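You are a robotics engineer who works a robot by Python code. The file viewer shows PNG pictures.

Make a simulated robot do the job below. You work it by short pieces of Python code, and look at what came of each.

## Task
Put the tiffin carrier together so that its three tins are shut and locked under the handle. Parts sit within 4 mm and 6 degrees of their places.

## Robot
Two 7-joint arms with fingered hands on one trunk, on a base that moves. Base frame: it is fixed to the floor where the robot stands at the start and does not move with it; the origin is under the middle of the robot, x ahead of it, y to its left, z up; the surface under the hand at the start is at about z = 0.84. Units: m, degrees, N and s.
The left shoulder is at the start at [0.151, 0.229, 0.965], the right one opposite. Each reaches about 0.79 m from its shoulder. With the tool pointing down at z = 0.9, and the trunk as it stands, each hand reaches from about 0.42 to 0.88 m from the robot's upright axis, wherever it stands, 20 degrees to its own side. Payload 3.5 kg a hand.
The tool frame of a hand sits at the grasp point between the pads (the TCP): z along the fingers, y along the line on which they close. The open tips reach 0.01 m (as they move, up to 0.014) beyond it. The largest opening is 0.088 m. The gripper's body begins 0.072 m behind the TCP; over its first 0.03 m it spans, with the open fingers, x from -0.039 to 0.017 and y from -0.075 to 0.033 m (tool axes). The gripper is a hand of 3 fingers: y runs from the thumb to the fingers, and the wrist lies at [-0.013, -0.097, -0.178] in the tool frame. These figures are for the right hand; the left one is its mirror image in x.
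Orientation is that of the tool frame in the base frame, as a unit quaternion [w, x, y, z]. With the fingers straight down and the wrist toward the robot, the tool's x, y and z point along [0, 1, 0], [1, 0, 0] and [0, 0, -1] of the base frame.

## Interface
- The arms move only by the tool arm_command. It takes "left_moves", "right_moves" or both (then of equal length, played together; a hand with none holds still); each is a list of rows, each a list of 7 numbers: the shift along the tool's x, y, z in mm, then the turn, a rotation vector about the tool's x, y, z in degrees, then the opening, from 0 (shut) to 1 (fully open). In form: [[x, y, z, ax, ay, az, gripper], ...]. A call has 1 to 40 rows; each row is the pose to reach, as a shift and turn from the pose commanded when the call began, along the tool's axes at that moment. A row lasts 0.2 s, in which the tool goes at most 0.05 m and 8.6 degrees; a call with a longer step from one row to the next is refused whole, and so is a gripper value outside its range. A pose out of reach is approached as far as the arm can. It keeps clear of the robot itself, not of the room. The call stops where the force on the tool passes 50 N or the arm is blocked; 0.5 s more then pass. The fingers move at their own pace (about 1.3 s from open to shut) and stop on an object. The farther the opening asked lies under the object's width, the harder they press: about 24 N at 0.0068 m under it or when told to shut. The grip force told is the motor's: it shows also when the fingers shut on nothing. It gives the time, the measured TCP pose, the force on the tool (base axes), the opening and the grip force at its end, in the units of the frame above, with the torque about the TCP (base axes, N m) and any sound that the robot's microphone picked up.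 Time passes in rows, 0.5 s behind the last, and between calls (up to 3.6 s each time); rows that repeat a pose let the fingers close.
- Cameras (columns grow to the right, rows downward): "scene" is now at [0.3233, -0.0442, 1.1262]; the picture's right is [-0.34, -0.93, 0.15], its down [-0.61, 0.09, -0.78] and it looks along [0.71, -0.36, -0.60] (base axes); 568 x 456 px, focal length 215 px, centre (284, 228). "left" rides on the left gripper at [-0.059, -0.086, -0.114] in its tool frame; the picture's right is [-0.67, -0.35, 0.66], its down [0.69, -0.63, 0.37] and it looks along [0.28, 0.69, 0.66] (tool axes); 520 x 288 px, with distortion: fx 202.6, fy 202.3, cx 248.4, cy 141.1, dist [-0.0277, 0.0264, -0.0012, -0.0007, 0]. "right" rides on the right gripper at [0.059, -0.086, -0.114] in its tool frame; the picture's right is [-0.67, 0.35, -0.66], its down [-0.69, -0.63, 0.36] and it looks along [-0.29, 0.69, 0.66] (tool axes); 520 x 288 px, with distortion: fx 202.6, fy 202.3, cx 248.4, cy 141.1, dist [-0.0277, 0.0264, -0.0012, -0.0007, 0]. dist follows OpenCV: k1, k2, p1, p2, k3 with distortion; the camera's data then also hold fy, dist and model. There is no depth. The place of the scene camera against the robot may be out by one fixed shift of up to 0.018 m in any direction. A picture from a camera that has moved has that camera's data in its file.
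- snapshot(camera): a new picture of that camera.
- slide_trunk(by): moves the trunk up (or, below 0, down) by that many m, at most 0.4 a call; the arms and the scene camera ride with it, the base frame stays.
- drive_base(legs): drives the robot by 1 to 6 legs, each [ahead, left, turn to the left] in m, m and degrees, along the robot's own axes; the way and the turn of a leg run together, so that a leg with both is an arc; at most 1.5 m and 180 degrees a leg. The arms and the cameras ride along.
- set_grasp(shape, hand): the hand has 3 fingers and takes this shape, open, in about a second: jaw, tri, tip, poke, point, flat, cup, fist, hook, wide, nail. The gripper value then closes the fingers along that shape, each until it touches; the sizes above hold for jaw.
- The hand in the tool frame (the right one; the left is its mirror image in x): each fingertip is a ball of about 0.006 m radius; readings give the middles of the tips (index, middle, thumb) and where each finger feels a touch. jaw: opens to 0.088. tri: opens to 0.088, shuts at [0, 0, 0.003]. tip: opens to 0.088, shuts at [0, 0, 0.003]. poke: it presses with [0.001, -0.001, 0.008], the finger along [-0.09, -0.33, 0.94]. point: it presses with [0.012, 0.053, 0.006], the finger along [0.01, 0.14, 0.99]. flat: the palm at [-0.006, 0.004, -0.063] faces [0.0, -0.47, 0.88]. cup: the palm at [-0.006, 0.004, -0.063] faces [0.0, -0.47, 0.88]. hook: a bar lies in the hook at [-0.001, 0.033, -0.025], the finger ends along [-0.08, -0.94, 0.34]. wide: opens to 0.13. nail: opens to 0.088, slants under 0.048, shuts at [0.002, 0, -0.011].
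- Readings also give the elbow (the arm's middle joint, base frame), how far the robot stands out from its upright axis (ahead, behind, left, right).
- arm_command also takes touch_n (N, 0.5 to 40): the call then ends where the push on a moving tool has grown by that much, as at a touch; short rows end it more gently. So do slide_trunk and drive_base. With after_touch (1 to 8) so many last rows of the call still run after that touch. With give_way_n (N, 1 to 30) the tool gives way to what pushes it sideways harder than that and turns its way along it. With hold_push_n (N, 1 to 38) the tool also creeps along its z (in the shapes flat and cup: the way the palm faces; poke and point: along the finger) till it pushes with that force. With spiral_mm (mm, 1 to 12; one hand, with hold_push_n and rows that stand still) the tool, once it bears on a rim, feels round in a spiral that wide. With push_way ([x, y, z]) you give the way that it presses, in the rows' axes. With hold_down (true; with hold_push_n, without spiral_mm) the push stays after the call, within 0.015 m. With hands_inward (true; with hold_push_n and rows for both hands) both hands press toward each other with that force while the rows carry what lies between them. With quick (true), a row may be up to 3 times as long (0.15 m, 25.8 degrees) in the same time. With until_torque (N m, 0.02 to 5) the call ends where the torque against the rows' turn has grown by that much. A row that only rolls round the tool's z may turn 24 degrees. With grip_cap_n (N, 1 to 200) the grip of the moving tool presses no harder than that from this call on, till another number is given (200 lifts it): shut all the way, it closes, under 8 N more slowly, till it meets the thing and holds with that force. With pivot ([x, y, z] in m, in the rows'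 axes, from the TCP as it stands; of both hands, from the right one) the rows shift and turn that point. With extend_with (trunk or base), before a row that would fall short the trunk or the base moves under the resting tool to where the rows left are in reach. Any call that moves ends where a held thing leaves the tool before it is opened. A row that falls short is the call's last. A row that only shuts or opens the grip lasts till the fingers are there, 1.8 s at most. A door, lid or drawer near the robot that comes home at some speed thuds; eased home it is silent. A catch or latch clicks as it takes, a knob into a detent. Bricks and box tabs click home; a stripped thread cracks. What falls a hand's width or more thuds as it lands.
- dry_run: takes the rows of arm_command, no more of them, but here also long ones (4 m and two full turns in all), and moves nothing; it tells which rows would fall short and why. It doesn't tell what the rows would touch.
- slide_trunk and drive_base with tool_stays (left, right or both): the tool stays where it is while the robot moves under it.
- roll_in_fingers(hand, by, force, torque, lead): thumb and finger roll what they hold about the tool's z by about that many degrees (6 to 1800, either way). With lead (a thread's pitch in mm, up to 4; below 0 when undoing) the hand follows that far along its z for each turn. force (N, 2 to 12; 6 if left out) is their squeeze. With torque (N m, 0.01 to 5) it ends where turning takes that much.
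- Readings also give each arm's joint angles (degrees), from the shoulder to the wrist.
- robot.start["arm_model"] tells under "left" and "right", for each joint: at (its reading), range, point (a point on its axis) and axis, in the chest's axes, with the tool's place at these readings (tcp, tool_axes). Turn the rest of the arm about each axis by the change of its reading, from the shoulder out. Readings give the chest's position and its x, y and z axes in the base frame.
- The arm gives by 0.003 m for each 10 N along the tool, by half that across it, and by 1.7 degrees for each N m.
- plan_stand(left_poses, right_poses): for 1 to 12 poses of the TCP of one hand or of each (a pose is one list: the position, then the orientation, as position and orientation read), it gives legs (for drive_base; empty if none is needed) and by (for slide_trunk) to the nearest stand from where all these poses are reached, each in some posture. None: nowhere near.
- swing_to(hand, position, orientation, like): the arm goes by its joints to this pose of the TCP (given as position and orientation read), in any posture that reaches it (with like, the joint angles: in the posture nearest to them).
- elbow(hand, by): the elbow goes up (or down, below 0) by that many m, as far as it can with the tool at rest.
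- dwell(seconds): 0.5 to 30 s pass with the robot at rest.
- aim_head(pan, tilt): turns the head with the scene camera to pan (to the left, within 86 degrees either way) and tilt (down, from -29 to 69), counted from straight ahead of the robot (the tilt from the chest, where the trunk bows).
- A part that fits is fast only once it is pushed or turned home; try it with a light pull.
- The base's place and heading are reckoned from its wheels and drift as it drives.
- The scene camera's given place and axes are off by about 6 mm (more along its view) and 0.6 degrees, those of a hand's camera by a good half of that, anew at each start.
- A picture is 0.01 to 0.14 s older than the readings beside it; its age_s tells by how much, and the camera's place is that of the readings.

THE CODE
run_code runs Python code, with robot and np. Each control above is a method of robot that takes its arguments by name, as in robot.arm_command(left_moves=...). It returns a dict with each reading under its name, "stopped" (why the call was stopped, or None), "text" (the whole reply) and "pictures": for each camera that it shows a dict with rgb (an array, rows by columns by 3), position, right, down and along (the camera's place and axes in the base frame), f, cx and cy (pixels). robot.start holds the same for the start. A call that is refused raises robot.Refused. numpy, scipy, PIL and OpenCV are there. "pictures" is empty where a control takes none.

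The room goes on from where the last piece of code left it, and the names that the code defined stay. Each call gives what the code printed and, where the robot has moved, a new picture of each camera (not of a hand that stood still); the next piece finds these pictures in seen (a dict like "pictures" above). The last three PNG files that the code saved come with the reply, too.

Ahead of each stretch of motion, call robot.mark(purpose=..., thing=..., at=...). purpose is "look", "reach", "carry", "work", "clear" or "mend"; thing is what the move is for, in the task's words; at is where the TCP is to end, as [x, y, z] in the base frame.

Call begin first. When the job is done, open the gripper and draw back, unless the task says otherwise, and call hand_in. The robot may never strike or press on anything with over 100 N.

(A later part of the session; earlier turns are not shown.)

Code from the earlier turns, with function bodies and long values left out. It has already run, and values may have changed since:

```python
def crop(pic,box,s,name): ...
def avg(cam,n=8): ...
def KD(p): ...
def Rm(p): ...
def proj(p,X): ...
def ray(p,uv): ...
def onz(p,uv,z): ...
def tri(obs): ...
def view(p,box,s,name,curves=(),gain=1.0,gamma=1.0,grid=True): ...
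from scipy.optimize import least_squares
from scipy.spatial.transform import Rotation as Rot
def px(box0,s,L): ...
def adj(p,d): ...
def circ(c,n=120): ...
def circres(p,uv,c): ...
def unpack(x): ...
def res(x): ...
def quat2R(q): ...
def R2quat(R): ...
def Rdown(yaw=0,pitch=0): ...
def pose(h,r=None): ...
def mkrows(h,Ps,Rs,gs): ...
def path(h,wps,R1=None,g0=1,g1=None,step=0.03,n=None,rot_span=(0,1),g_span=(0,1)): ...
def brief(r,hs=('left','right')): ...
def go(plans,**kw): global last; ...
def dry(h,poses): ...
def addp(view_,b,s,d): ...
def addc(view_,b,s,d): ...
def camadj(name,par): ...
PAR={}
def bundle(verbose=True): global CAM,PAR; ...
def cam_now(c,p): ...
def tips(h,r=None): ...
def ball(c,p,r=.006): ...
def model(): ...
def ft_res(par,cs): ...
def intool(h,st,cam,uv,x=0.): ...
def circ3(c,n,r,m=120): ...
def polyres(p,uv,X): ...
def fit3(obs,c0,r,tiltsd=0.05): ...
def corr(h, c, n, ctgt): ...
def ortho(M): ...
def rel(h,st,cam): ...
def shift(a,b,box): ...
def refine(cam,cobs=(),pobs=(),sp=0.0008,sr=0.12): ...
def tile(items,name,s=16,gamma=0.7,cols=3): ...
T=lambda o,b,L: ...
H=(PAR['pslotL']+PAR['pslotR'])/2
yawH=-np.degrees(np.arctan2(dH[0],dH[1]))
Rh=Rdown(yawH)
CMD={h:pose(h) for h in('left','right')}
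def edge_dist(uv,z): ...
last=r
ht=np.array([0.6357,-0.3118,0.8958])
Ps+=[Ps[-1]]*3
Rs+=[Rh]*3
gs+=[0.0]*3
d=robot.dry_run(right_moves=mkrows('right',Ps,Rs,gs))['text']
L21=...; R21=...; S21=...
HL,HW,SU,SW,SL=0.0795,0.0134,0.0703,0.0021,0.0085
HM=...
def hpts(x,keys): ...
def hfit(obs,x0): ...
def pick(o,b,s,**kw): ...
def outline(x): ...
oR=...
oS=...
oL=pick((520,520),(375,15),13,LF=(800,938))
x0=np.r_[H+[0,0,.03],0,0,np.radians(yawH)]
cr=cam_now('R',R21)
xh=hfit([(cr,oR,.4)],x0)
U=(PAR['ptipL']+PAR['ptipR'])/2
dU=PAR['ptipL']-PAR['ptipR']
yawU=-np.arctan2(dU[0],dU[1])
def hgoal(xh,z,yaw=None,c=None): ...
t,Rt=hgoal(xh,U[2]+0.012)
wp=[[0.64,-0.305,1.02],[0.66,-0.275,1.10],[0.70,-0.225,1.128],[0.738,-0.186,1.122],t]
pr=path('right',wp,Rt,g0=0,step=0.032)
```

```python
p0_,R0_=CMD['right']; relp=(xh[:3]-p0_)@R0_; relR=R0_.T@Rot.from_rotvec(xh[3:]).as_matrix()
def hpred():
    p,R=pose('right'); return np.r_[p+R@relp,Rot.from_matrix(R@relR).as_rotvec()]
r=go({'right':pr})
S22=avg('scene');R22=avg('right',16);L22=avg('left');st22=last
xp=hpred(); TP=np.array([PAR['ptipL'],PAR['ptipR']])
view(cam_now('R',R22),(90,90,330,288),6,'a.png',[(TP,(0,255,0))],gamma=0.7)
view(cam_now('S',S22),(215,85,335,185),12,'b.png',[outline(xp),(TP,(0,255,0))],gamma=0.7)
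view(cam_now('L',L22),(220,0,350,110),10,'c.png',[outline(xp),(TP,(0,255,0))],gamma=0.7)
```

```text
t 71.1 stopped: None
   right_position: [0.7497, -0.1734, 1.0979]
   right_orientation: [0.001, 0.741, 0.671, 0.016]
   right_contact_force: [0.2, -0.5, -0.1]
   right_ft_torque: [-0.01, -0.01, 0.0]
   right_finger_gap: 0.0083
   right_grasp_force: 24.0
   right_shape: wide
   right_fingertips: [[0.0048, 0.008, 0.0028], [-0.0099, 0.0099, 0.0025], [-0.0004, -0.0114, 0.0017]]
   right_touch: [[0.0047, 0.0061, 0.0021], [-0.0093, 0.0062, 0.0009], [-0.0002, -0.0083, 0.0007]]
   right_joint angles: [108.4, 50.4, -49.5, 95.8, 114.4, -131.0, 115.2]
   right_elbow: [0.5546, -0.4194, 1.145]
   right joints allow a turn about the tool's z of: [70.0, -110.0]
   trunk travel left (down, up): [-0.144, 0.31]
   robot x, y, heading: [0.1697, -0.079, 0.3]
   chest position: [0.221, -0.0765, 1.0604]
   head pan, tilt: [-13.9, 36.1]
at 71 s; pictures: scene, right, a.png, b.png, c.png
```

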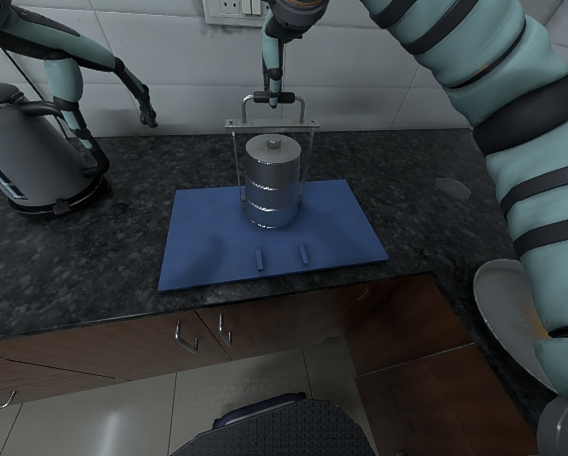

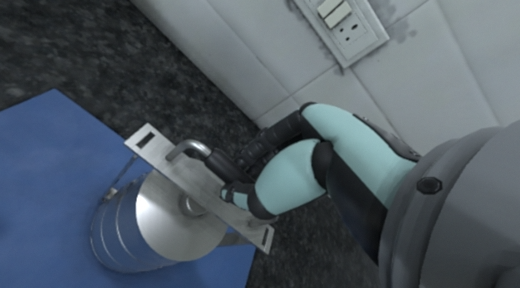

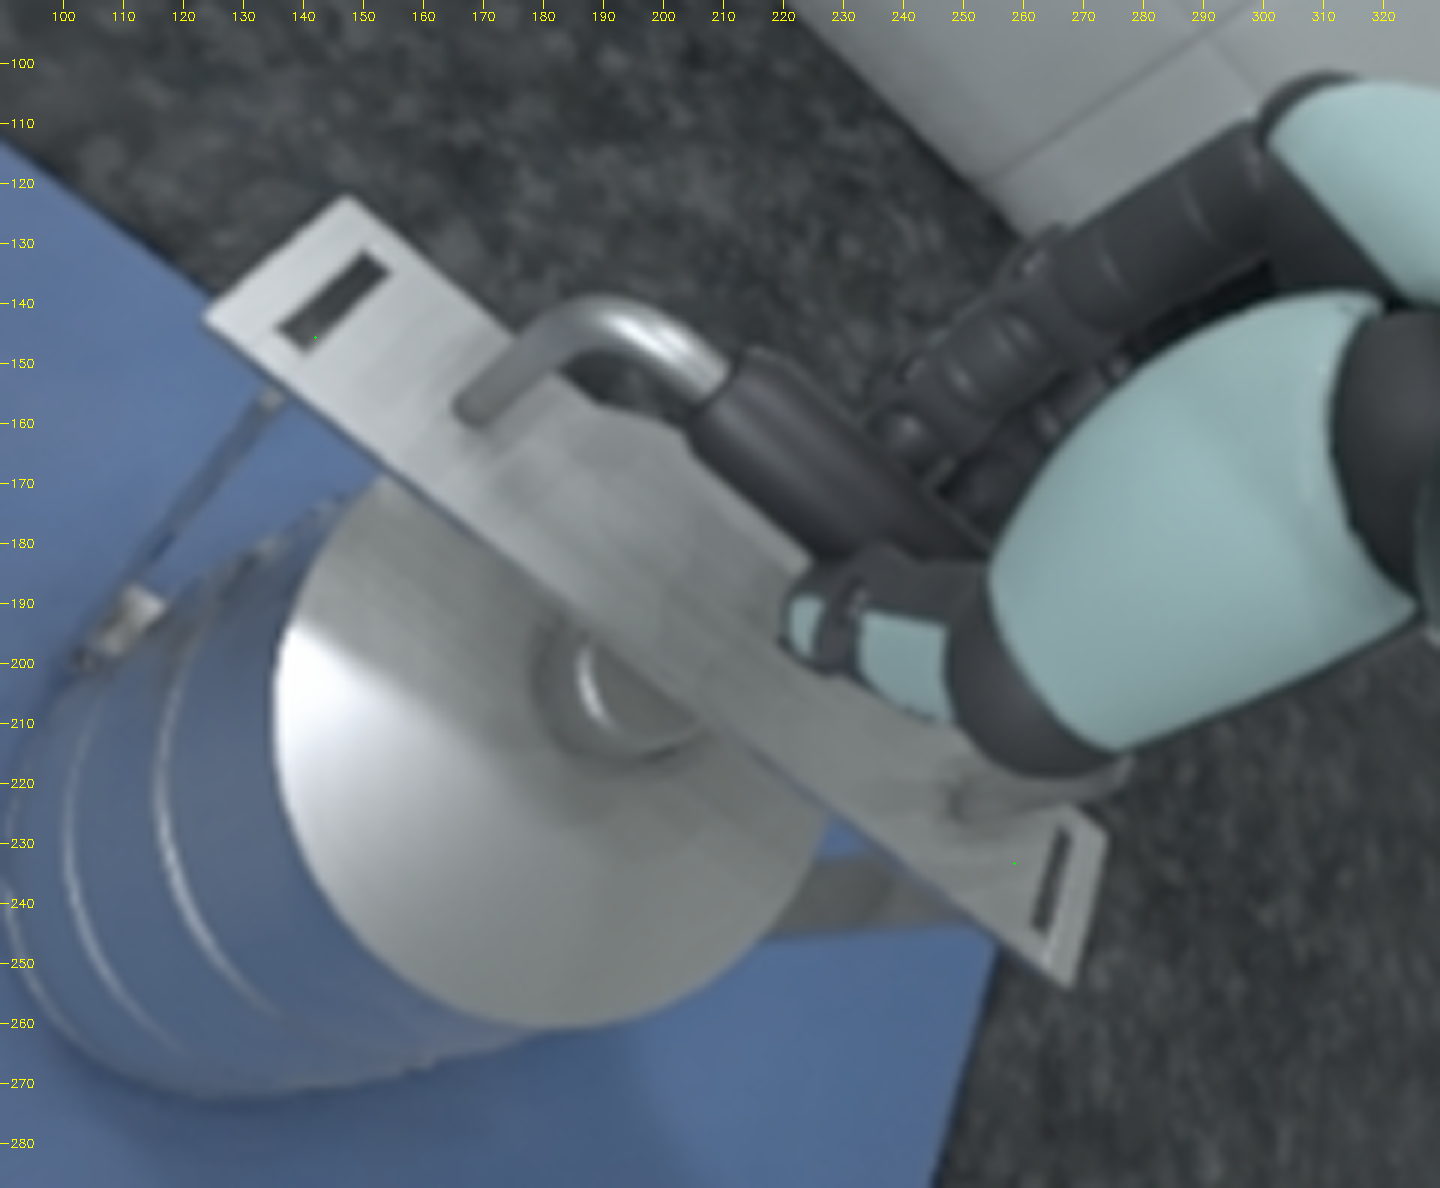

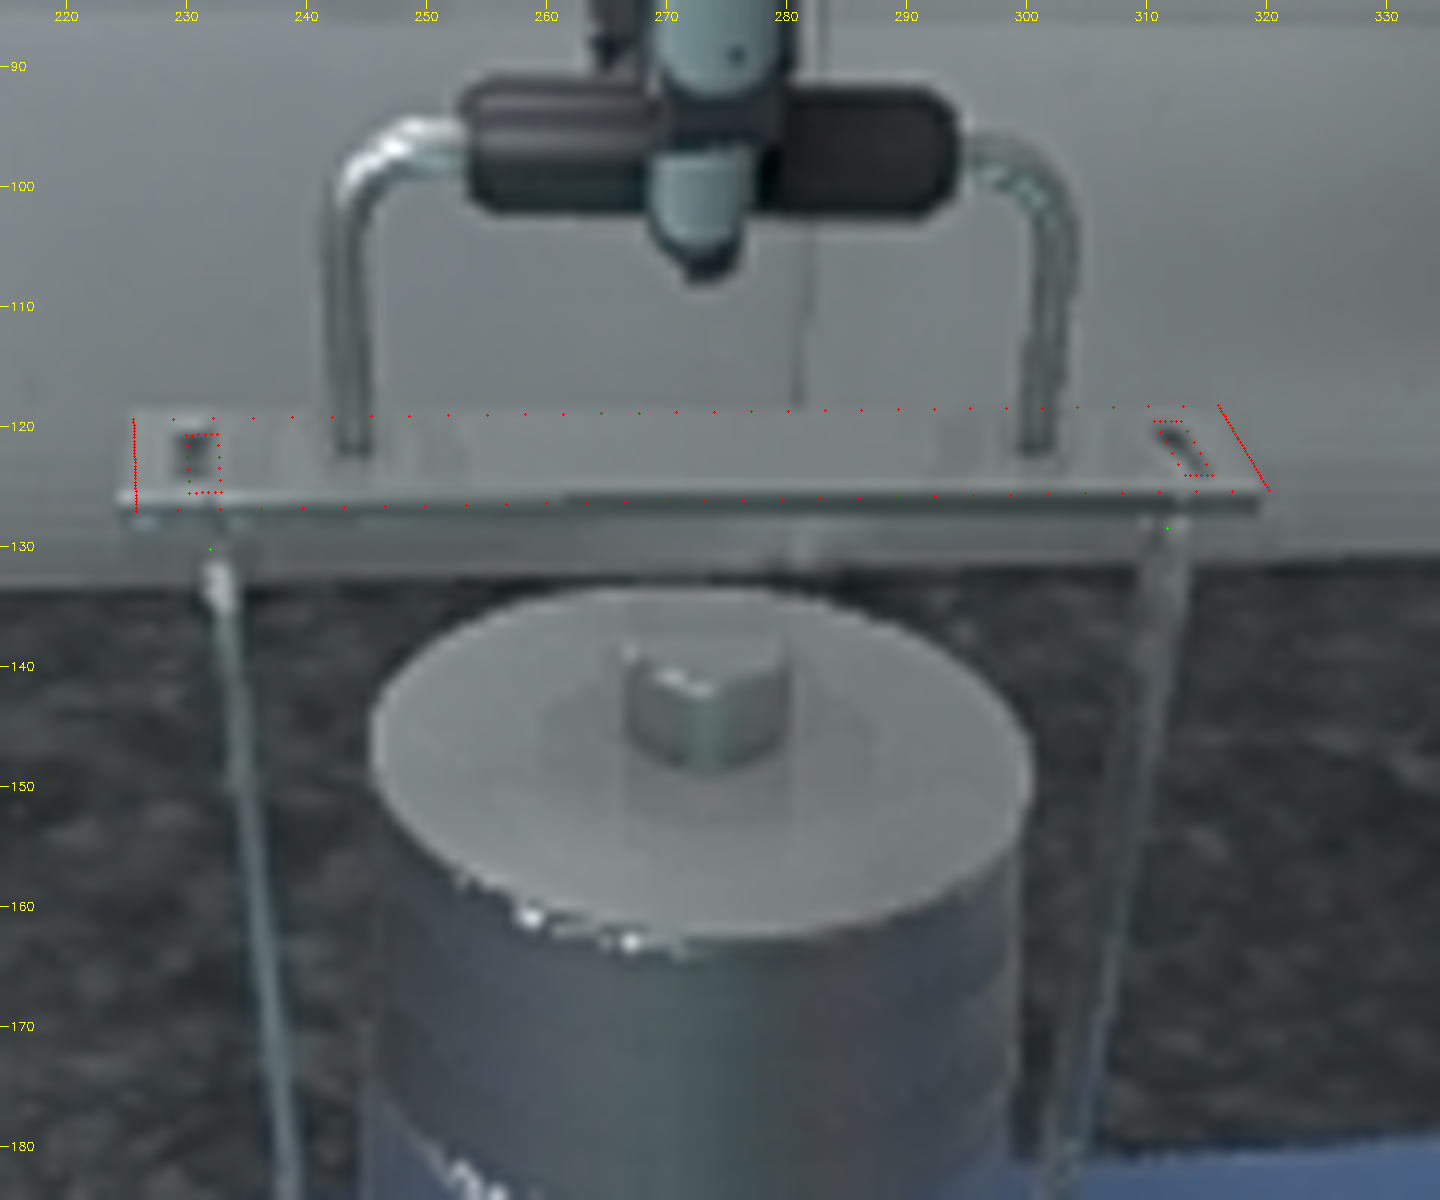

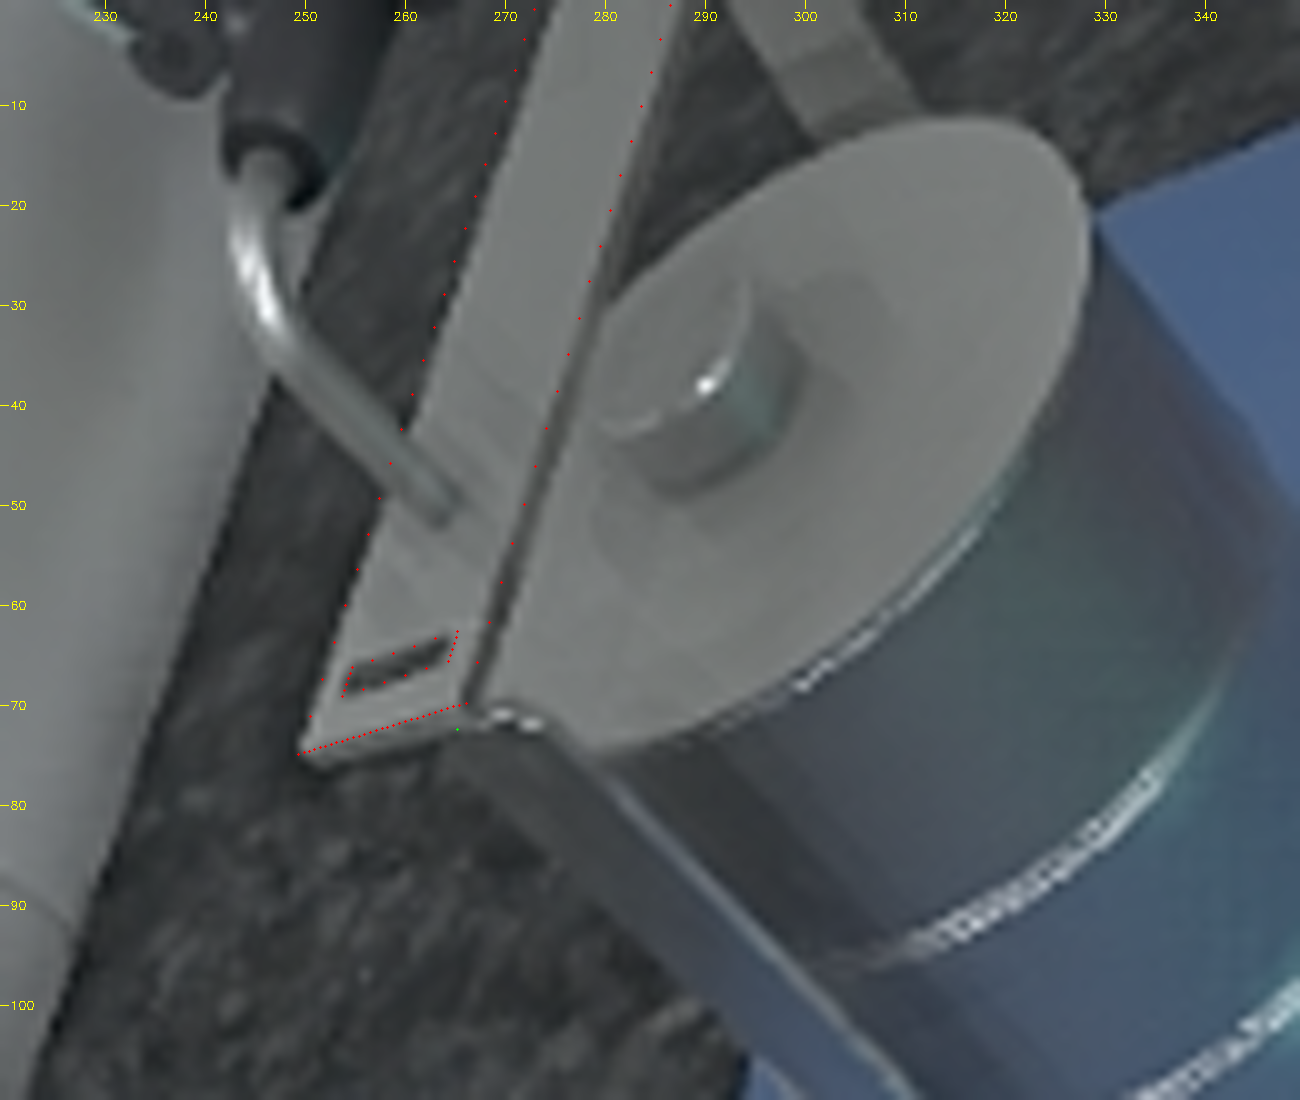

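```python
tile([(R22,(118,117,158,157)),(R22,(246,218,286,258)),(R22,(105,148,145,188)),(R22,(216,220,256,260)),(S22,(220,112,260,152)),(S22,(290,112,330,152)),(L22,(245,55,285,95)),(L21,(245,55,285,95)),(S21,(290,112,330,152))],'a.png',s=13)
```

```text
at 71 s; pictures: a.png
```

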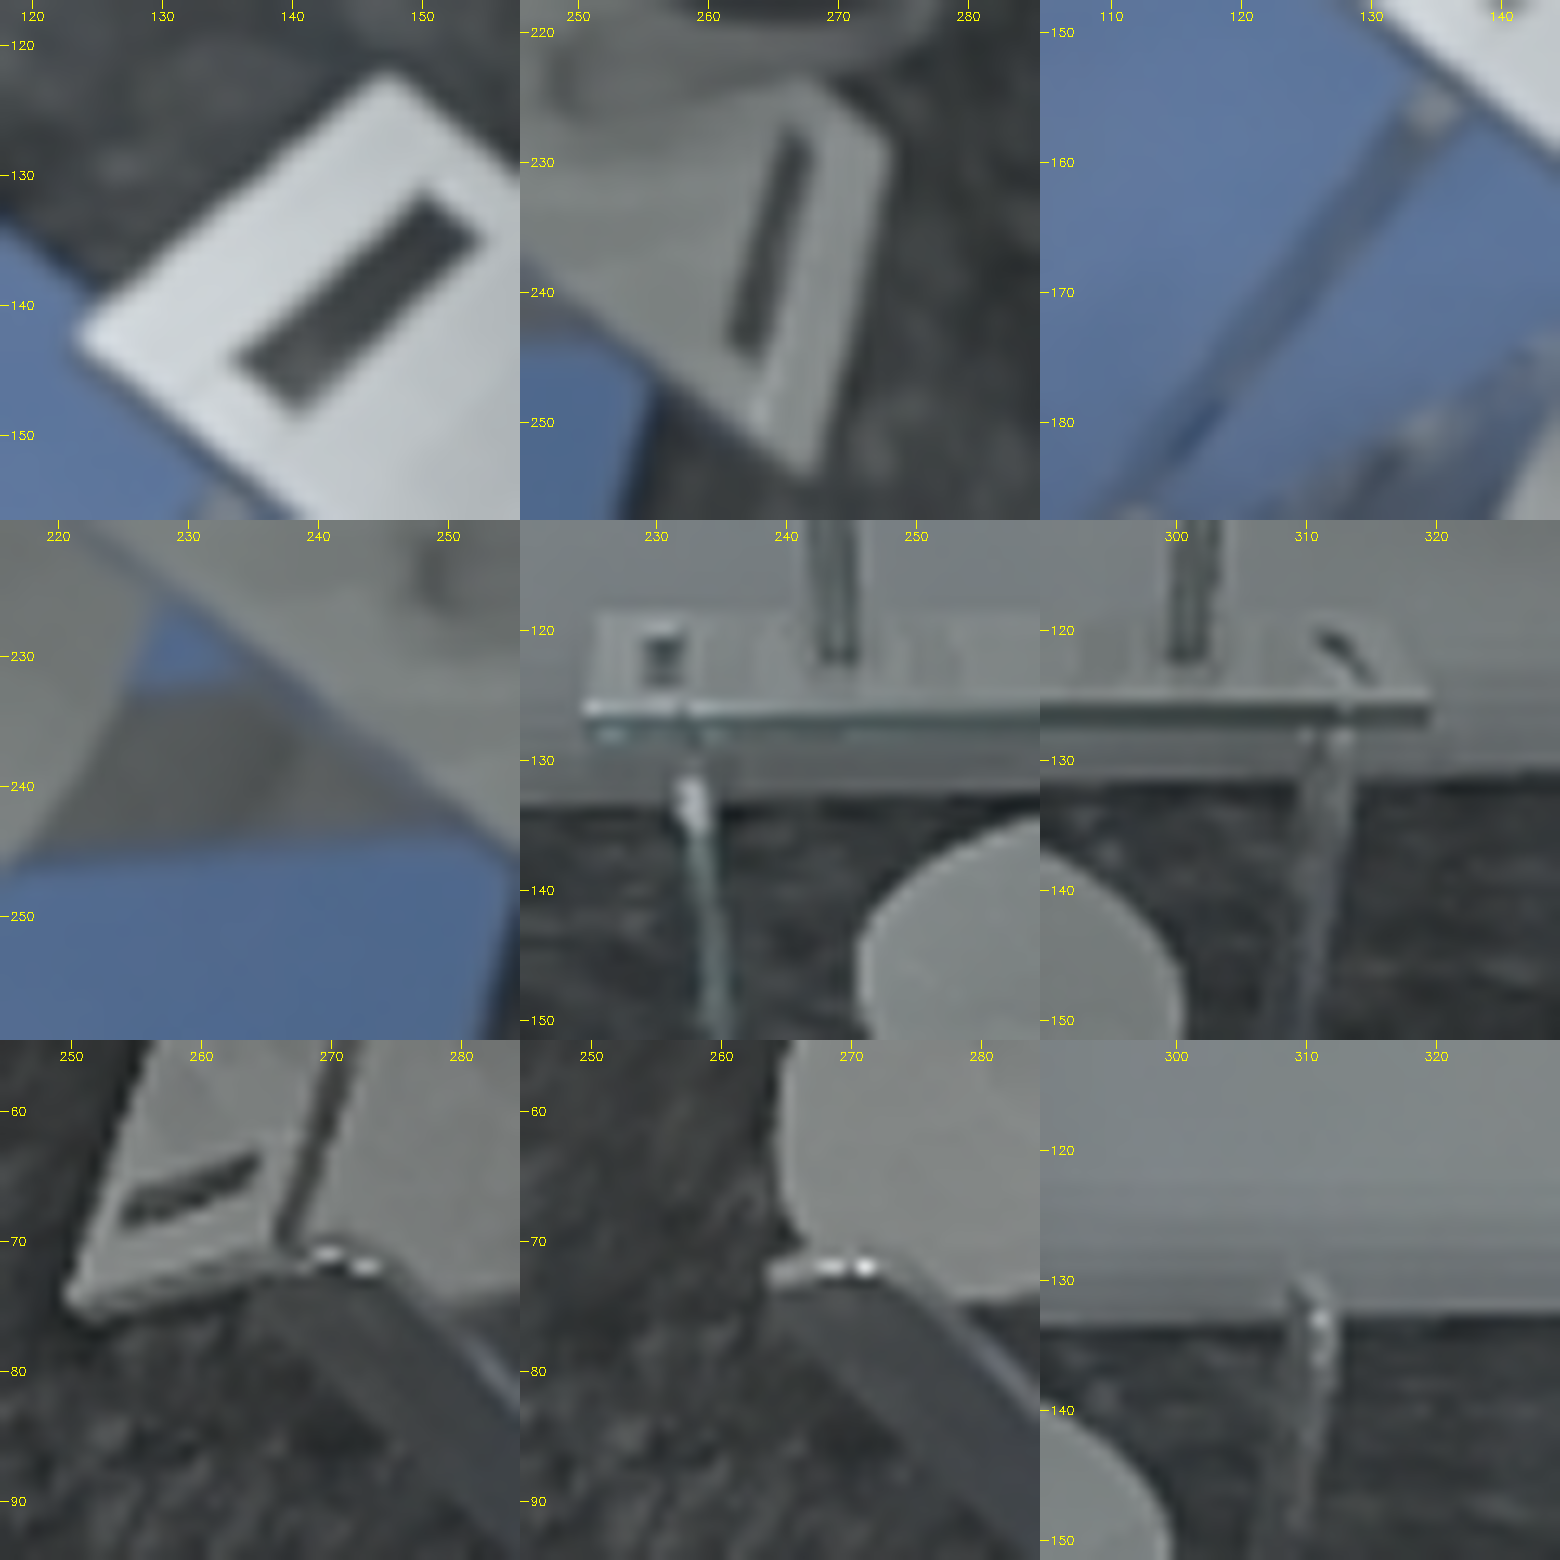

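```python
UU=0.0704
def TT(o,b,s,L): return px(b,s,[(x-o[0],y-o[1]) for x,y in L])
def cpt(c,P): return c[:3]+np.array(P,float)@Rot.from_rotvec([0,0,c[3]]).as_matrix().T
def lineres(cam,c,vu,uv):
    Ln=proj(cam,cpt(c,[(vu[0],vu[1],w) for w in np.linspace(0.005,-0.14,30)]))
    d=np.linalg.norm(uv[:,None]-Ln[None,:-1],axis=2); i=d.argmin(1); t=Ln[i+1]-Ln[i]; t/=np.linalg.norm(t,axis=1)[:,None]; e=uv-Ln[i]
    return e[:,0]*t[:,1]-e[:,1]*t[:,0]
def joint(views,xh0,verbose=True):
    n=len(views); c0=np.r_[U,yawU]
    def f(x,det=None):
        c=x[:4]; ld=x[4:8]; h=x[8:14]; r=[(c-c0)/[.0015,.0015,.0005,np.radians(.3)],(ld-[U[0],U[1],U[2]-.0325,.0514])/[.002,.002,.002,.0003]]
        for i,v in enumerate(views):
            d=x[14+6*i:20+6*i]; q=adj(v['cam'],d); r+=[d[:3]/.0012,d[3:]/np.radians(.15)]
            for vu,uv,sg in v.get('lines',()):
                e=lineres(q,c,vu,uv); r.append(e/sg)
                if det is not None: det.append((i,'line',vu,np.round(e,2)))
            for P,uv,sg in v.get('cp',()):
                e=proj(q,cpt(c,[P]))[0]-uv; r.append(e/sg)
                if det is not None: det.append((i,'pt',P,np.round(e,2)))
            if 'lid' in v: r.append(circres(q,v['lid'],ld)/.5)
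            if 'h' in v:
                o=v['h']; e=proj(q,hpts(h,list(o)))-np.array(list(o.values())); r.append(e.ravel()/.4)
                if det is not None: det.append((i,'h',list(o),np.round(e.ravel(),2)))
        return np.concatenate(r)
    s=least_squares(f,np.r_[c0,U[0],U[1],U[2]-.0325,.0514,xh0,np.zeros(6*n)],x_scale=.001)
    x=s.x; c=x[:4]; h=x[8:14]; Rc=Rot.from_rotvec([0,0,c[3]]).as_matrix()
    g=lambda x:((hpts(x[8:14],['l','r'])-cpt(x[:4],[(0,UU,0),(0,-UU,0)]))@Rc).ravel()*1000
    J=np.array([(g(x+1e-6*np.eye(len(x))[i])-g(x))/1e-6 for i in range(len(x))]).T
    cov=np.linalg.inv(s.jac.T@s.jac)
    print('cost',round(s.cost,1),len(s.fun),'carrier',c[:3],np.degrees(c[3]),'lid',x[4:8]); print('handle',h[:3],np.degrees(h[3:]),'sd',np.degrees(np.sqrt(np.diag(cov))[11:14]))
    print('slot - tip (mm: across, along, up) L,R',np.round(g(x),2),'sd',np.round(np.sqrt(np.diag(J@cov@J.T)),2))
    if verbose:
        det=[];f(x,det)
        for d in det: print(d)
    return c,x[4:8],h,[adj(v['cam'],x[14+6*i:20+6*i]) for i,v in enumerate(views)]
vR=dict(cam=cam_now('R',R22),
 lines=[((-.008,UU),TT((1040,0),(105,148),13,[(1400,155),(1300,295),(1190,430)]),.5),((-.008,-UU-.0012),TT((0,520),(216,220),13,[(30,868),(440,833)]),.5),((.008,-UU+.0012),TT((0,520),(216,220),13,[(150,690),(260,683)]),.5)],
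 cp=[((-.008,UU,-.0037),TT((1040,0),(105,148),13,[(1415,130)])[0],.8)],
 lid=px((90,90),6,[(385,478),(320,560),(283,650),(274,730),(290,830),(350,925),(450,998),(560,1027),(670,1005),(770,935),(825,830)]),
 h={**pick((0,0),(118,117),13,LF=(388,65),LN=(70,338),lof=(423,188),lif=(489,239),lin=(298,423),lon=(228,358)),**pick((520,0),(246,218),13,RN=(816,485),RF=(896,147),rif=(786,124),rin=(726,340))})
vS=dict(cam=cam_now('S',S22),
 lines=[((-.004,UU),TT((520,520),(220,112),13,[(692,805),(704,900),(717,1020)]),.3),((-.008,-UU-.0012),TT((1040,520),(290,112),13,[(1350,800),(1333,920),(1318,1020)]),.5),((.008,-UU+.0012),TT((1040,520),(290,112),13,[(1290,820),(1265,980)]),.5)],
 lid=px((215,85),12,[(371,745),(410,680),(500,620),(620,590),(760,590),(880,622),(980,688),(1032,765),(1000,850),(900,912),(740,937),(600,915),(470,862),(395,805)]),
 h={**pick((520,520),(220,112),13,l=(664,657),LN=(581,711),LF=(596,610)),**pick((1040,520),(290,112),13,r=(1345,655),RN=(1432,703))})
vL=dict(cam=cam_now('L',L22),
 lines=[((.008,UU+.0012),TT((0,1040),(245,55),13,[(275,1335),(400,1450),(490,1530)]),.5),((-.008,UU),TT((0,1040),(245,55),13,[(490,1375)]),.4),((.008,-UU+.0012),px((220,0),10,[(745,30),(800,115)]),.6),((-.008,-UU-.0012),px((220,0),10,[(870,25),(910,90)]),.6)],
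 lid=px((220,0),10,[(620,292),(720,205),(850,133),(960,115),(1050,145),(1090,230),(1065,370),(990,500),(880,620),(750,712),(610,750)]),
 h=pick((0,1040),(245,55),13,l=(192,1192),LF=(62,1300),LN=(272,1243)))
cc,ld,xh,cms=joint([vR,vS,vL],xp)
_=joint([vR],xp,False);_=joint([vS,vL],xp,False)
```

```text
cost 40.3 123 carrier [ 0.7483 -0.1773  1.0473] -3.2005951511729323 lid [ 0.7479 -0.1772  1.0146  0.0512]
handle [ 0.7468 -0.1748  1.061 ] [ 0.238   0.8272 -5.0608] sd [0.2463 0.7623 0.2075]
slot - tip (mm: across, along, up) L,R [ 0.67  2.23 13.9  -3.9   2.5  13.41] sd [0.46 0.21 0.89 0.38 0.21 0.89]
(0, 'line', (-0.008, 0.0704), array([0.07, 0.85, 0.81]))
(0, 'line', (-0.008, -0.07160000000000001), array([-0.46, -0.3 ]))
(0, 'line', (0.008, -0.0692), array([0.04, 0.89]))
(0, 'pt', (-0.008, 0.0704, -0.0037), array([ 0.79, -0.6 ]))
(0, 'h', ['LF', 'LN', 'lof', 'lif', 'lin', 'lon', 'RN', 'RF', 'rif', 'rin'], array([ 0.05,  0.27, -0.49, -0.03,  0.54,  0.33, -0.3 , -0.06, -0.17, -0.61,  0.52,  0.67, -0.21,  0.16,  0.09, -0.18,  0.14,  0.03,  0.14, -0.  ]))
(1, 'line', (-0.004, 0.0704), array([-0.32, -0.26, -0.36]))
(1, 'line', (-0.008, -0.07160000000000001), array([-0.23,  0.11,  0.34]))
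(1, 'line', (0.008, -0.0692), array([-0.3 , -0.21]))
(1, 'h', ['l', 'LN', 'LF', 'r', 'RN'], array([-0.2 ,  0.02,  0.3 , -0.33, -0.57,  0.01, -0.27,  0.16,  0.09,  0.02]))
(2, 'line', (0.008, 0.07160000000000001), array([-0.07,  0.11,  0.4 ]))
(2, 'line', (-0.008, 0.0704), array([-0.22]))
(2, 'line', (0.008, -0.0692), array([0.11, 0.28]))
(2, 'line', (-0.008, -0.07160000000000001), array([-0.62, -0.34]))
(2, 'h', ['l', 'LF', 'LN'], array([-0.17, -0.15, -0.22,  0.45,  0.04,  0.05]))
cost 18.7 54 carrier [ 0.7482 -0.1772  1.0474] -3.208133434815881 lid [ 0.748  -0.1767  1.0148  0.0514]
handle [ 0.7466 -0.1744  1.0616] [ 0.633   1.3123 -4.9306] sd [0.7086 1.0248 0.4037]
slot - tip (mm: across, along, up) L,R [ 0.34  2.54 14.94 -3.9   2.82 13.52] sd [1.04 0.29 1.89 0.41 0.3  1.16]
cost 16.8 77 carrier [ 0.7484 -0.1768  1.0476] -3.22356028699379 lid [ 0.7487 -0.1777  1.014   0.0512]
handle [ 0.7465 -0.1748  1.0612] [-0.0932  0.4379 -5.5442] sd [0.4001 1.2125 0.7196]
slot - tip (mm: across, along, up) L,R [ 0.78  1.66 13.51 -4.92  1.98 13.79] sd [0.76 0.43 1.19 1.95 0.46 1.45]
at 71 s; pictures: none, as the robot has not moved
```

```python
CMD['right']=pose('right')
xq=xh.copy(); xq[3:5]*=0.7
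t,Rt=hgoal(xq,cc[2]+0.0055,yaw=cc[3],c=cc[:3]+[0,0.00015,0]); print(t-CMD['right'][0],np.degrees(Rot.from_matrix(Rt@CMD['right'][1].T).as_rotvec()))
p=CMD['right'][0]
Ps,Rs,gs=path('right',[[t[0],t[1],t[2]+0.004]],Rt,g0=0,n=2); Ps.append(t);Rs.append(Rt);gs.append(0)
r=go({'right':(Ps,Rs,gs)},touch_n=3)
S23=avg('scene');R23=avg('right',16);L23=avg('left');st23=last
tile([(R23,(118,117,158,157)),(R23,(246,218,286,258)),(R23,(105,148,145,188)),(R23,(216,220,256,260)),(S23,(220,112,260,152)),(S23,(290,112,330,152)),(L23,(245,55,285,95)),(L23,(275,0,315,40))],'a.png',s=13)
view(cam_now('R',R23),(90,90,330,288),6,'b.png',gamma=0.7)
```

```text
[ 0.0011 -0.0021 -0.0081] [-0.1826 -0.574   1.8603]
t 72.4 stopped: None
   right_position: [0.751, -0.1754, 1.0906]
   right_orientation: [0.006, 0.731, 0.683, 0.018]
   right_contact_force: [-0.2, 0.0, -0.2]
   right_ft_torque: [0.01, 0.01, 0.02]
   right_finger_gap: 0.0083
   right_grasp_force: 24.3
   right_shape: wide
   right_fingertips: [[0.0048, 0.008, 0.0028], [-0.0094, 0.0102, 0.0023], [-0.0004, -0.0114, 0.0017]]
   right_touch: [[0.0056, 0.0057, 0.0025], [-0.0093, 0.0058, 0.0004], [0.0001, -0.009, 0.0005]]
   right_joint angles: [105.5, 50.4, -47.1, 97.7, 112.4, -130.7, 113.4]
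   right_elbow: [0.5554, -0.4249, 1.1334]
   right joints allow a turn about the tool's z of: [70.0, -110.0]
   trunk travel left (down, up): [-0.144, 0.31]
   robot x, y, heading: [0.1697, -0.079, 0.3]
   chest position: [0.2211, -0.0765, 1.0604]
   head pan, tilt: [-13.9, 36.1]
at 72 s; pictures: scene, right, a.png, b.png
```

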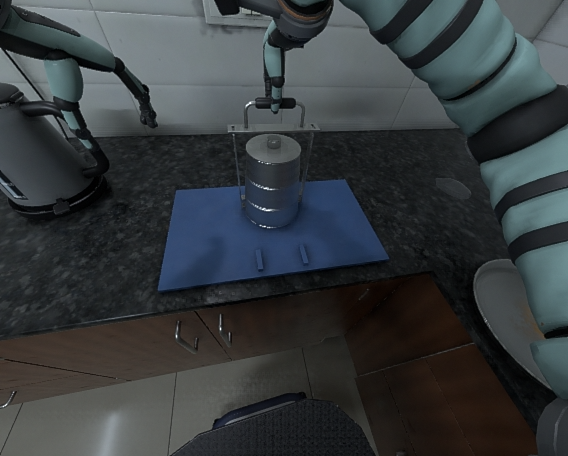

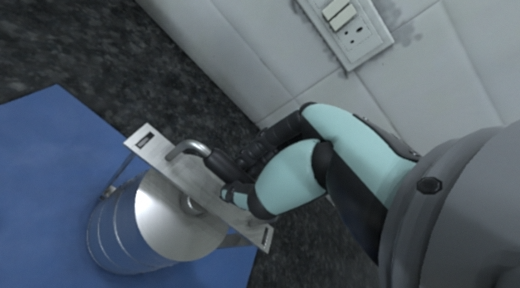

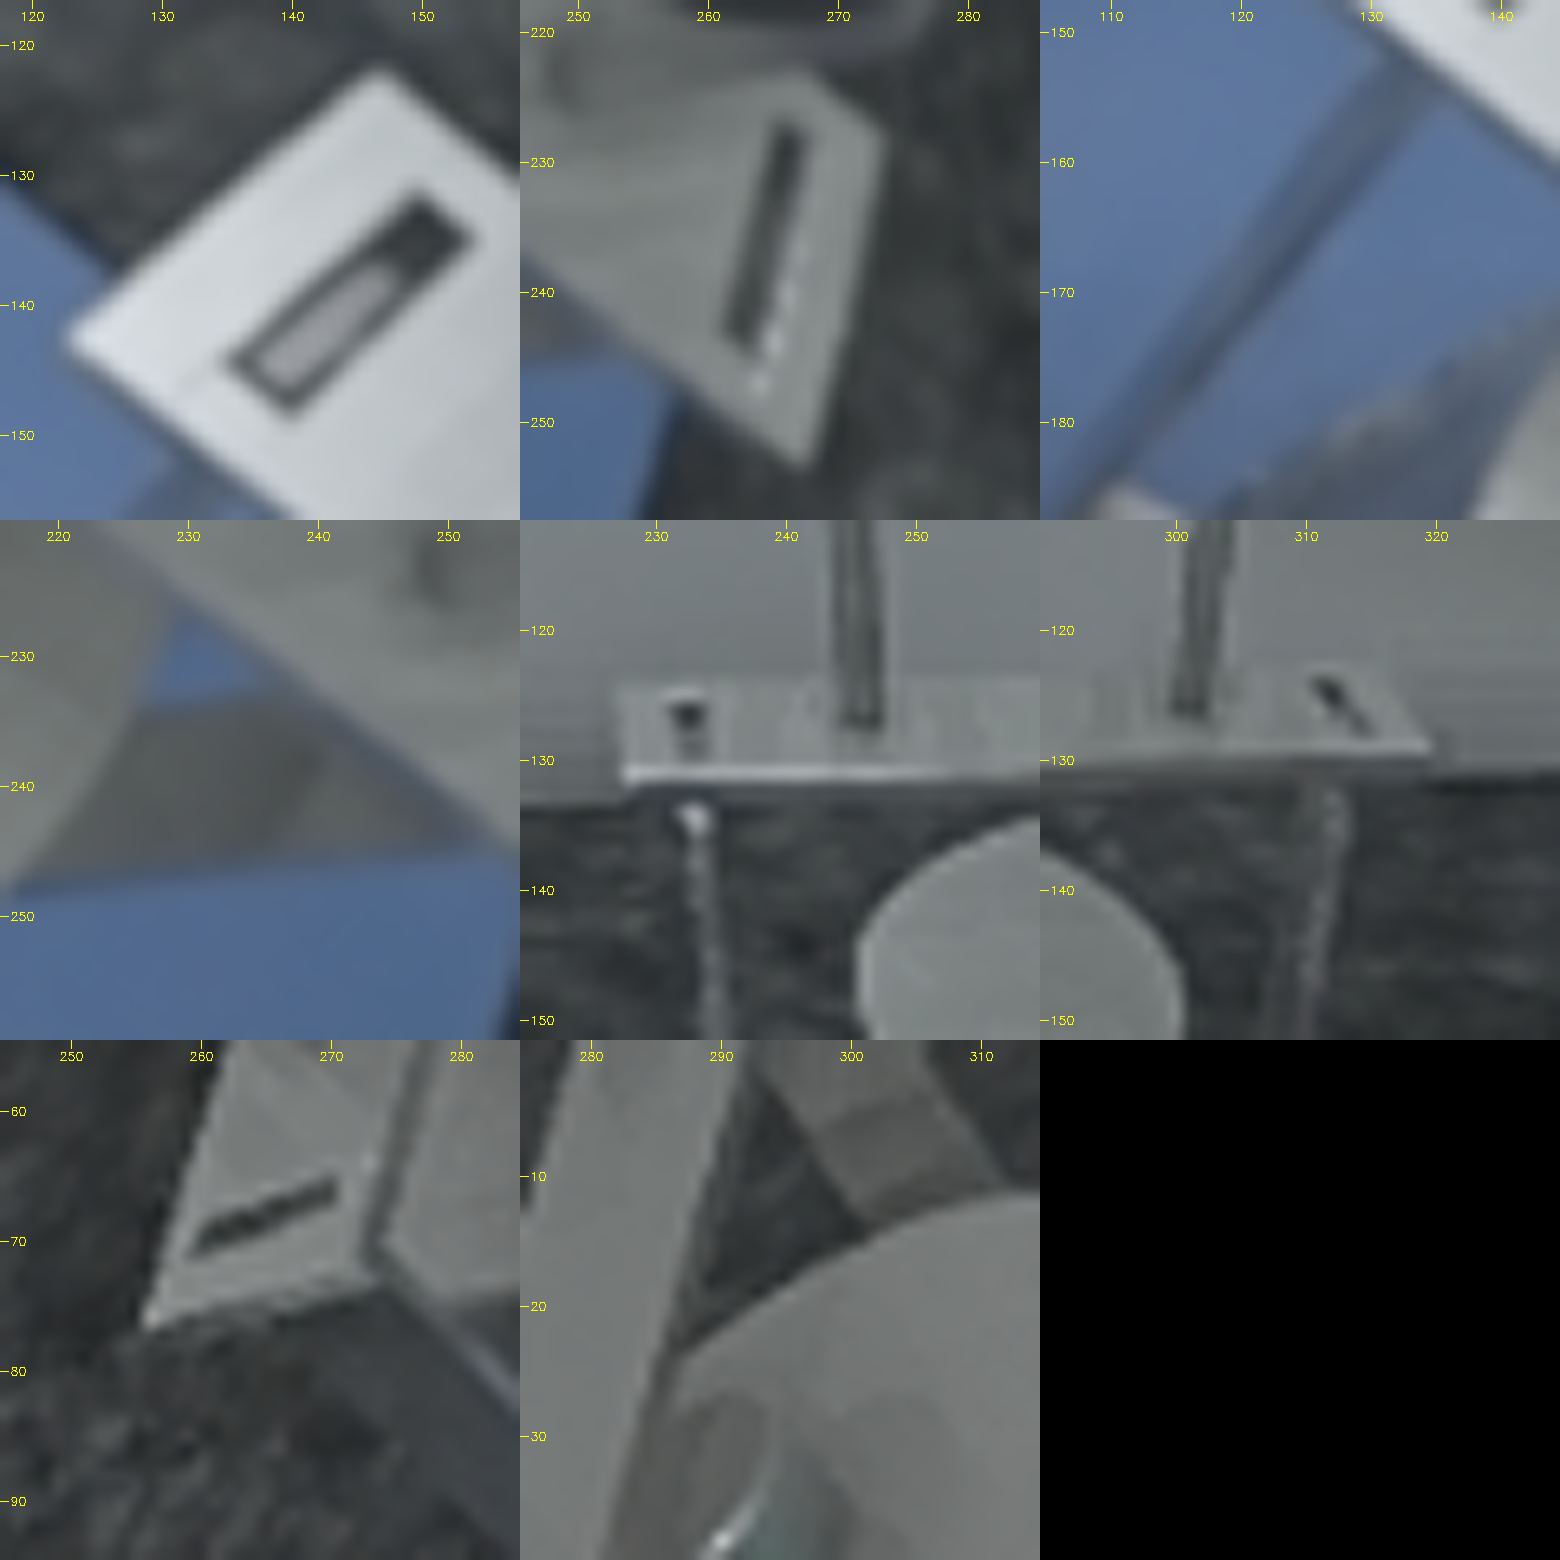

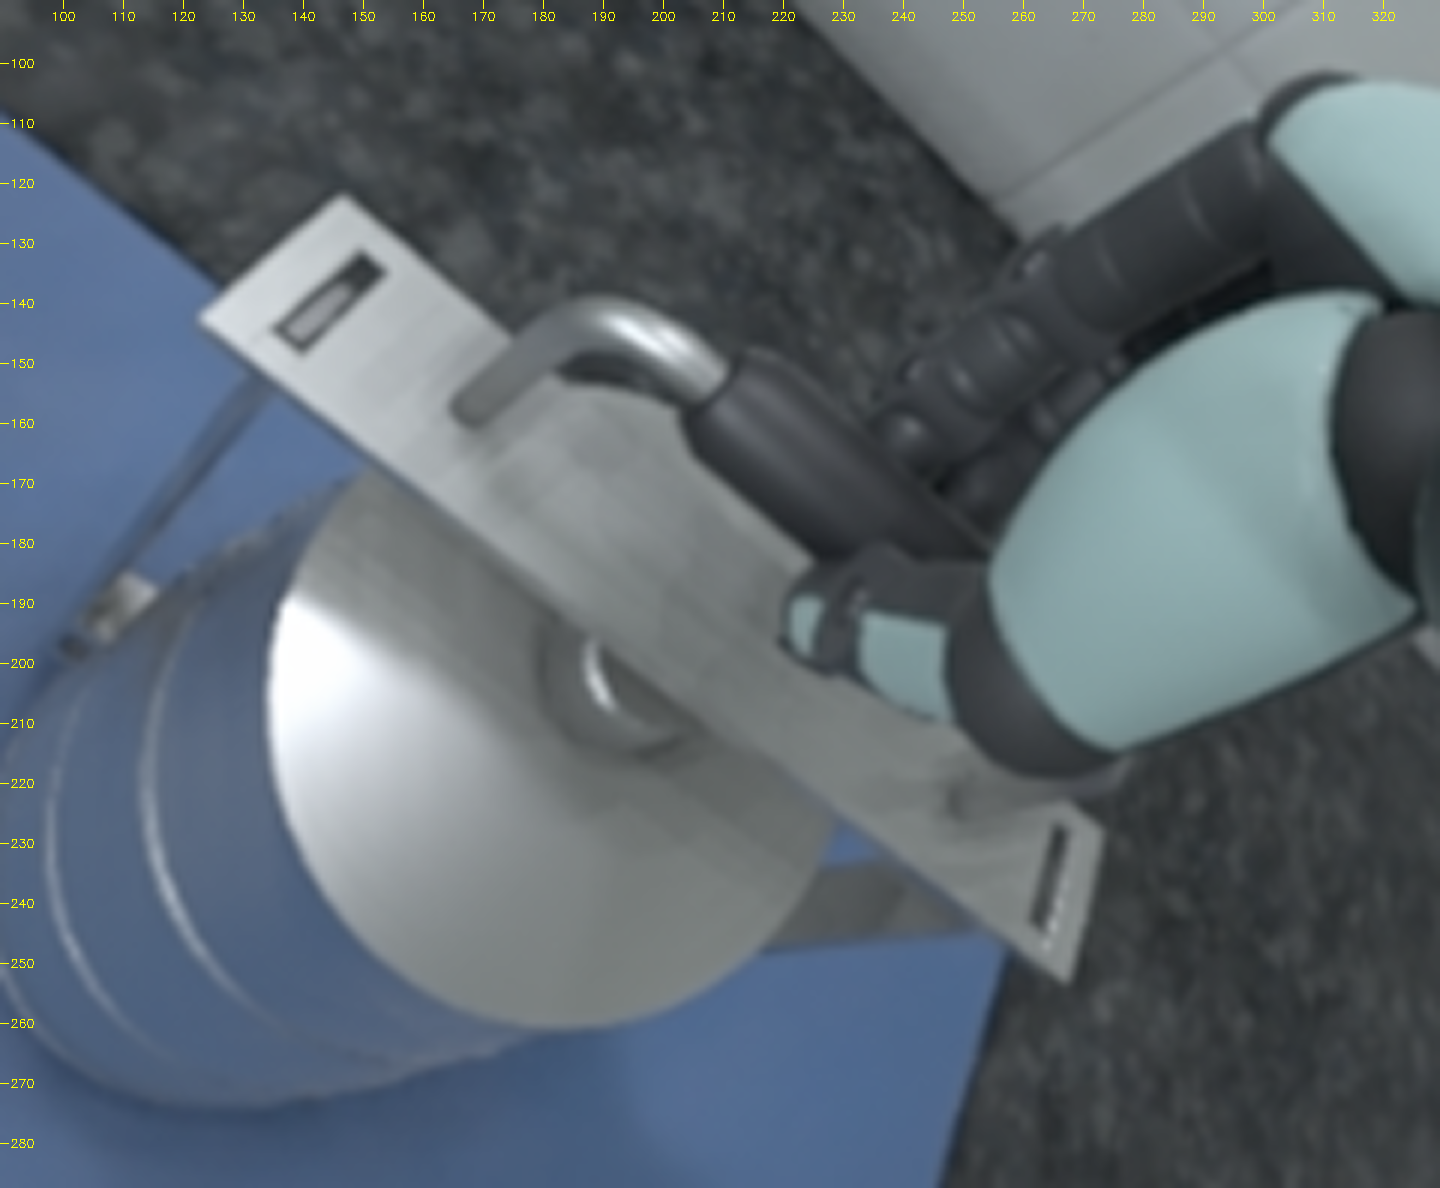

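```python
vR=dict(cam=cam_now('R',R23),
 lines=[((-.004,UU),TT((1040,0),(105,148),13,[(1385,100),(1260,270),(1130,430)]),.5),((-.008,-UU-.0012),TT((0,520),(216,220),13,[(30,890),(440,850)]),.5),((.008,-UU+.0012),TT((0,520),(216,220),13,[(160,715),(270,702)]),.5)],
 cp=[((.0052,UU,0),TT((0,0),(118,117),13,[(388,272)])[0],.6)],
 lid=px((90,90),6,[(370,468),(310,555),(277,640),(268,730),(288,835),(348,928),(450,1000),(565,1029),(675,1005),(775,935),(830,835)]),
 h={**pick((0,0),(118,117),13,LF=(381,63),LN=(60,341),lof=(418,187),lif=(481,238),lin=(292,421),lon=(219,361)),**pick((520,0),(246,218),13,RN=(808,472),RF=(889,137),rif=(779,113),rin=(720,335))})
vS2=dict(vS,cam=cam_now('S',S23),h={**pick((520,520),(220,112),13,l=(690,727),LN=(622,778)),**pick((1040,520),(290,112),13,r=(1343,704),RN=(1436,752))})
vL2=dict(vL,cam=cam_now('L',L23),h=pick((0,1040),(245,55),13,l=(265,1217),LF=(140,1330),LN=(360,1265)))
print(shift(S22,S23,(240,140,305,225)),shift(L22,L23,(300,20,380,135)))
cc,ld,xh,cms=joint([vR,vS2,vL2],hpred(),False)
CMD['right']=pose('right')
t,Rt=hgoal(np.r_[xh[:3],0,0,xh[5]],xh[2],yaw=cc[3],c=cc[:3]); print(t-CMD['right'][0],np.degrees(Rot.from_matrix(Rt@CMD['right'][1].T).as_rotvec()))
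```

```text
[-0.0126  0.0158] [-0.0079  0.0012]
cost 32.6 121 carrier [ 0.7485 -0.1771  1.0474] -3.270097216135297 lid [ 0.748  -0.1774  1.0145  0.0511]
handle [ 0.748  -0.1775  1.0526] [ 0.3938 -0.0419 -2.7105] sd [0.246  0.8166 0.2052]
slot - tip (mm: across, along, up) L,R [-1.11 -0.48  5.71  0.26 -0.27  4.74] sd [0.45 0.21 0.82 0.38 0.21 0.82]
[0.0005 0.0003 0.    ] [-0.     -0.     -0.5596]
at 72 s; pictures: none, as the robot has not moved
```

```python
robot.mark(purpose='carry',thing='handle',at=[0.751,-0.175,1.073])
t2=CMD['right'][0]+[0.0004,0.0002,0]
zs=(0.002,0.005,0.008,0.011,0.014,0.017,0.020,0.023)
r=go({'right':([t2-[0,0,z] for z in zs],[Rt]*8,[0]*8)},touch_n=5)
S24=avg('scene');R24=avg('right',16);L24=avg('left');st24=last
view(cam_now('R',R24),(90,90,330,288),6,'a.png',gamma=0.7)
view(cam_now('S',S24),(215,85,335,185),12,'b.png',gamma=0.7)
view(cam_now('L',L24),(220,0,350,110),10,'c.png',gamma=0.7)
```

```text
t 73.6 stopped: stopped in row 4 (right hand): the force on the tool changed by as much as was asked; the commanded pose now lies on the row's line, as far along as the tool got
   right_position: [0.7514, -0.1771, 1.0886]
   right_orientation: [0.006, 0.733, 0.68, 0.017]
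   right_contact_force: [-0.2, -0.3, 0.3]
   right_ft_torque: [-0.02, 0.0, 0.0]
   right_finger_gap: 0.0083
   right_grasp_force: 24.6
   right_shape: wide
   right_fingertips: [[0.0048, 0.008, 0.0028], [-0.0086, 0.0102, 0.0029], [-0.0004, -0.0114, 0.0017]]
   right_touch: [[0.0041, 0.0067, 0.0014], [-0.0081, 0.0065, 0.0008], [0.0, -0.0093, 0.0017]]
   right_joint angles: [105.6, 50.5, -47.6, 97.7, 112.3, -130.6, 113.7]
   right_elbow: [0.5537, -0.4224, 1.1331]
   right joints allow a turn about the tool's z of: [70.0, -110.0]
   trunk travel left (down, up): [-0.144, 0.311]
   robot x, y, heading: [0.1697, -0.079, 0.3]
   chest position: [0.2209, -0.0765, 1.0603]
   head pan, tilt: [-13.9, 36.1]
   stopped in row 4 (right hand): the force on the tool changed by as much as was asked; the commanded pose now lies on the row's line, as far along as the tool got
at 74 s; pictures: scene, a.png, b.png, c.png
```

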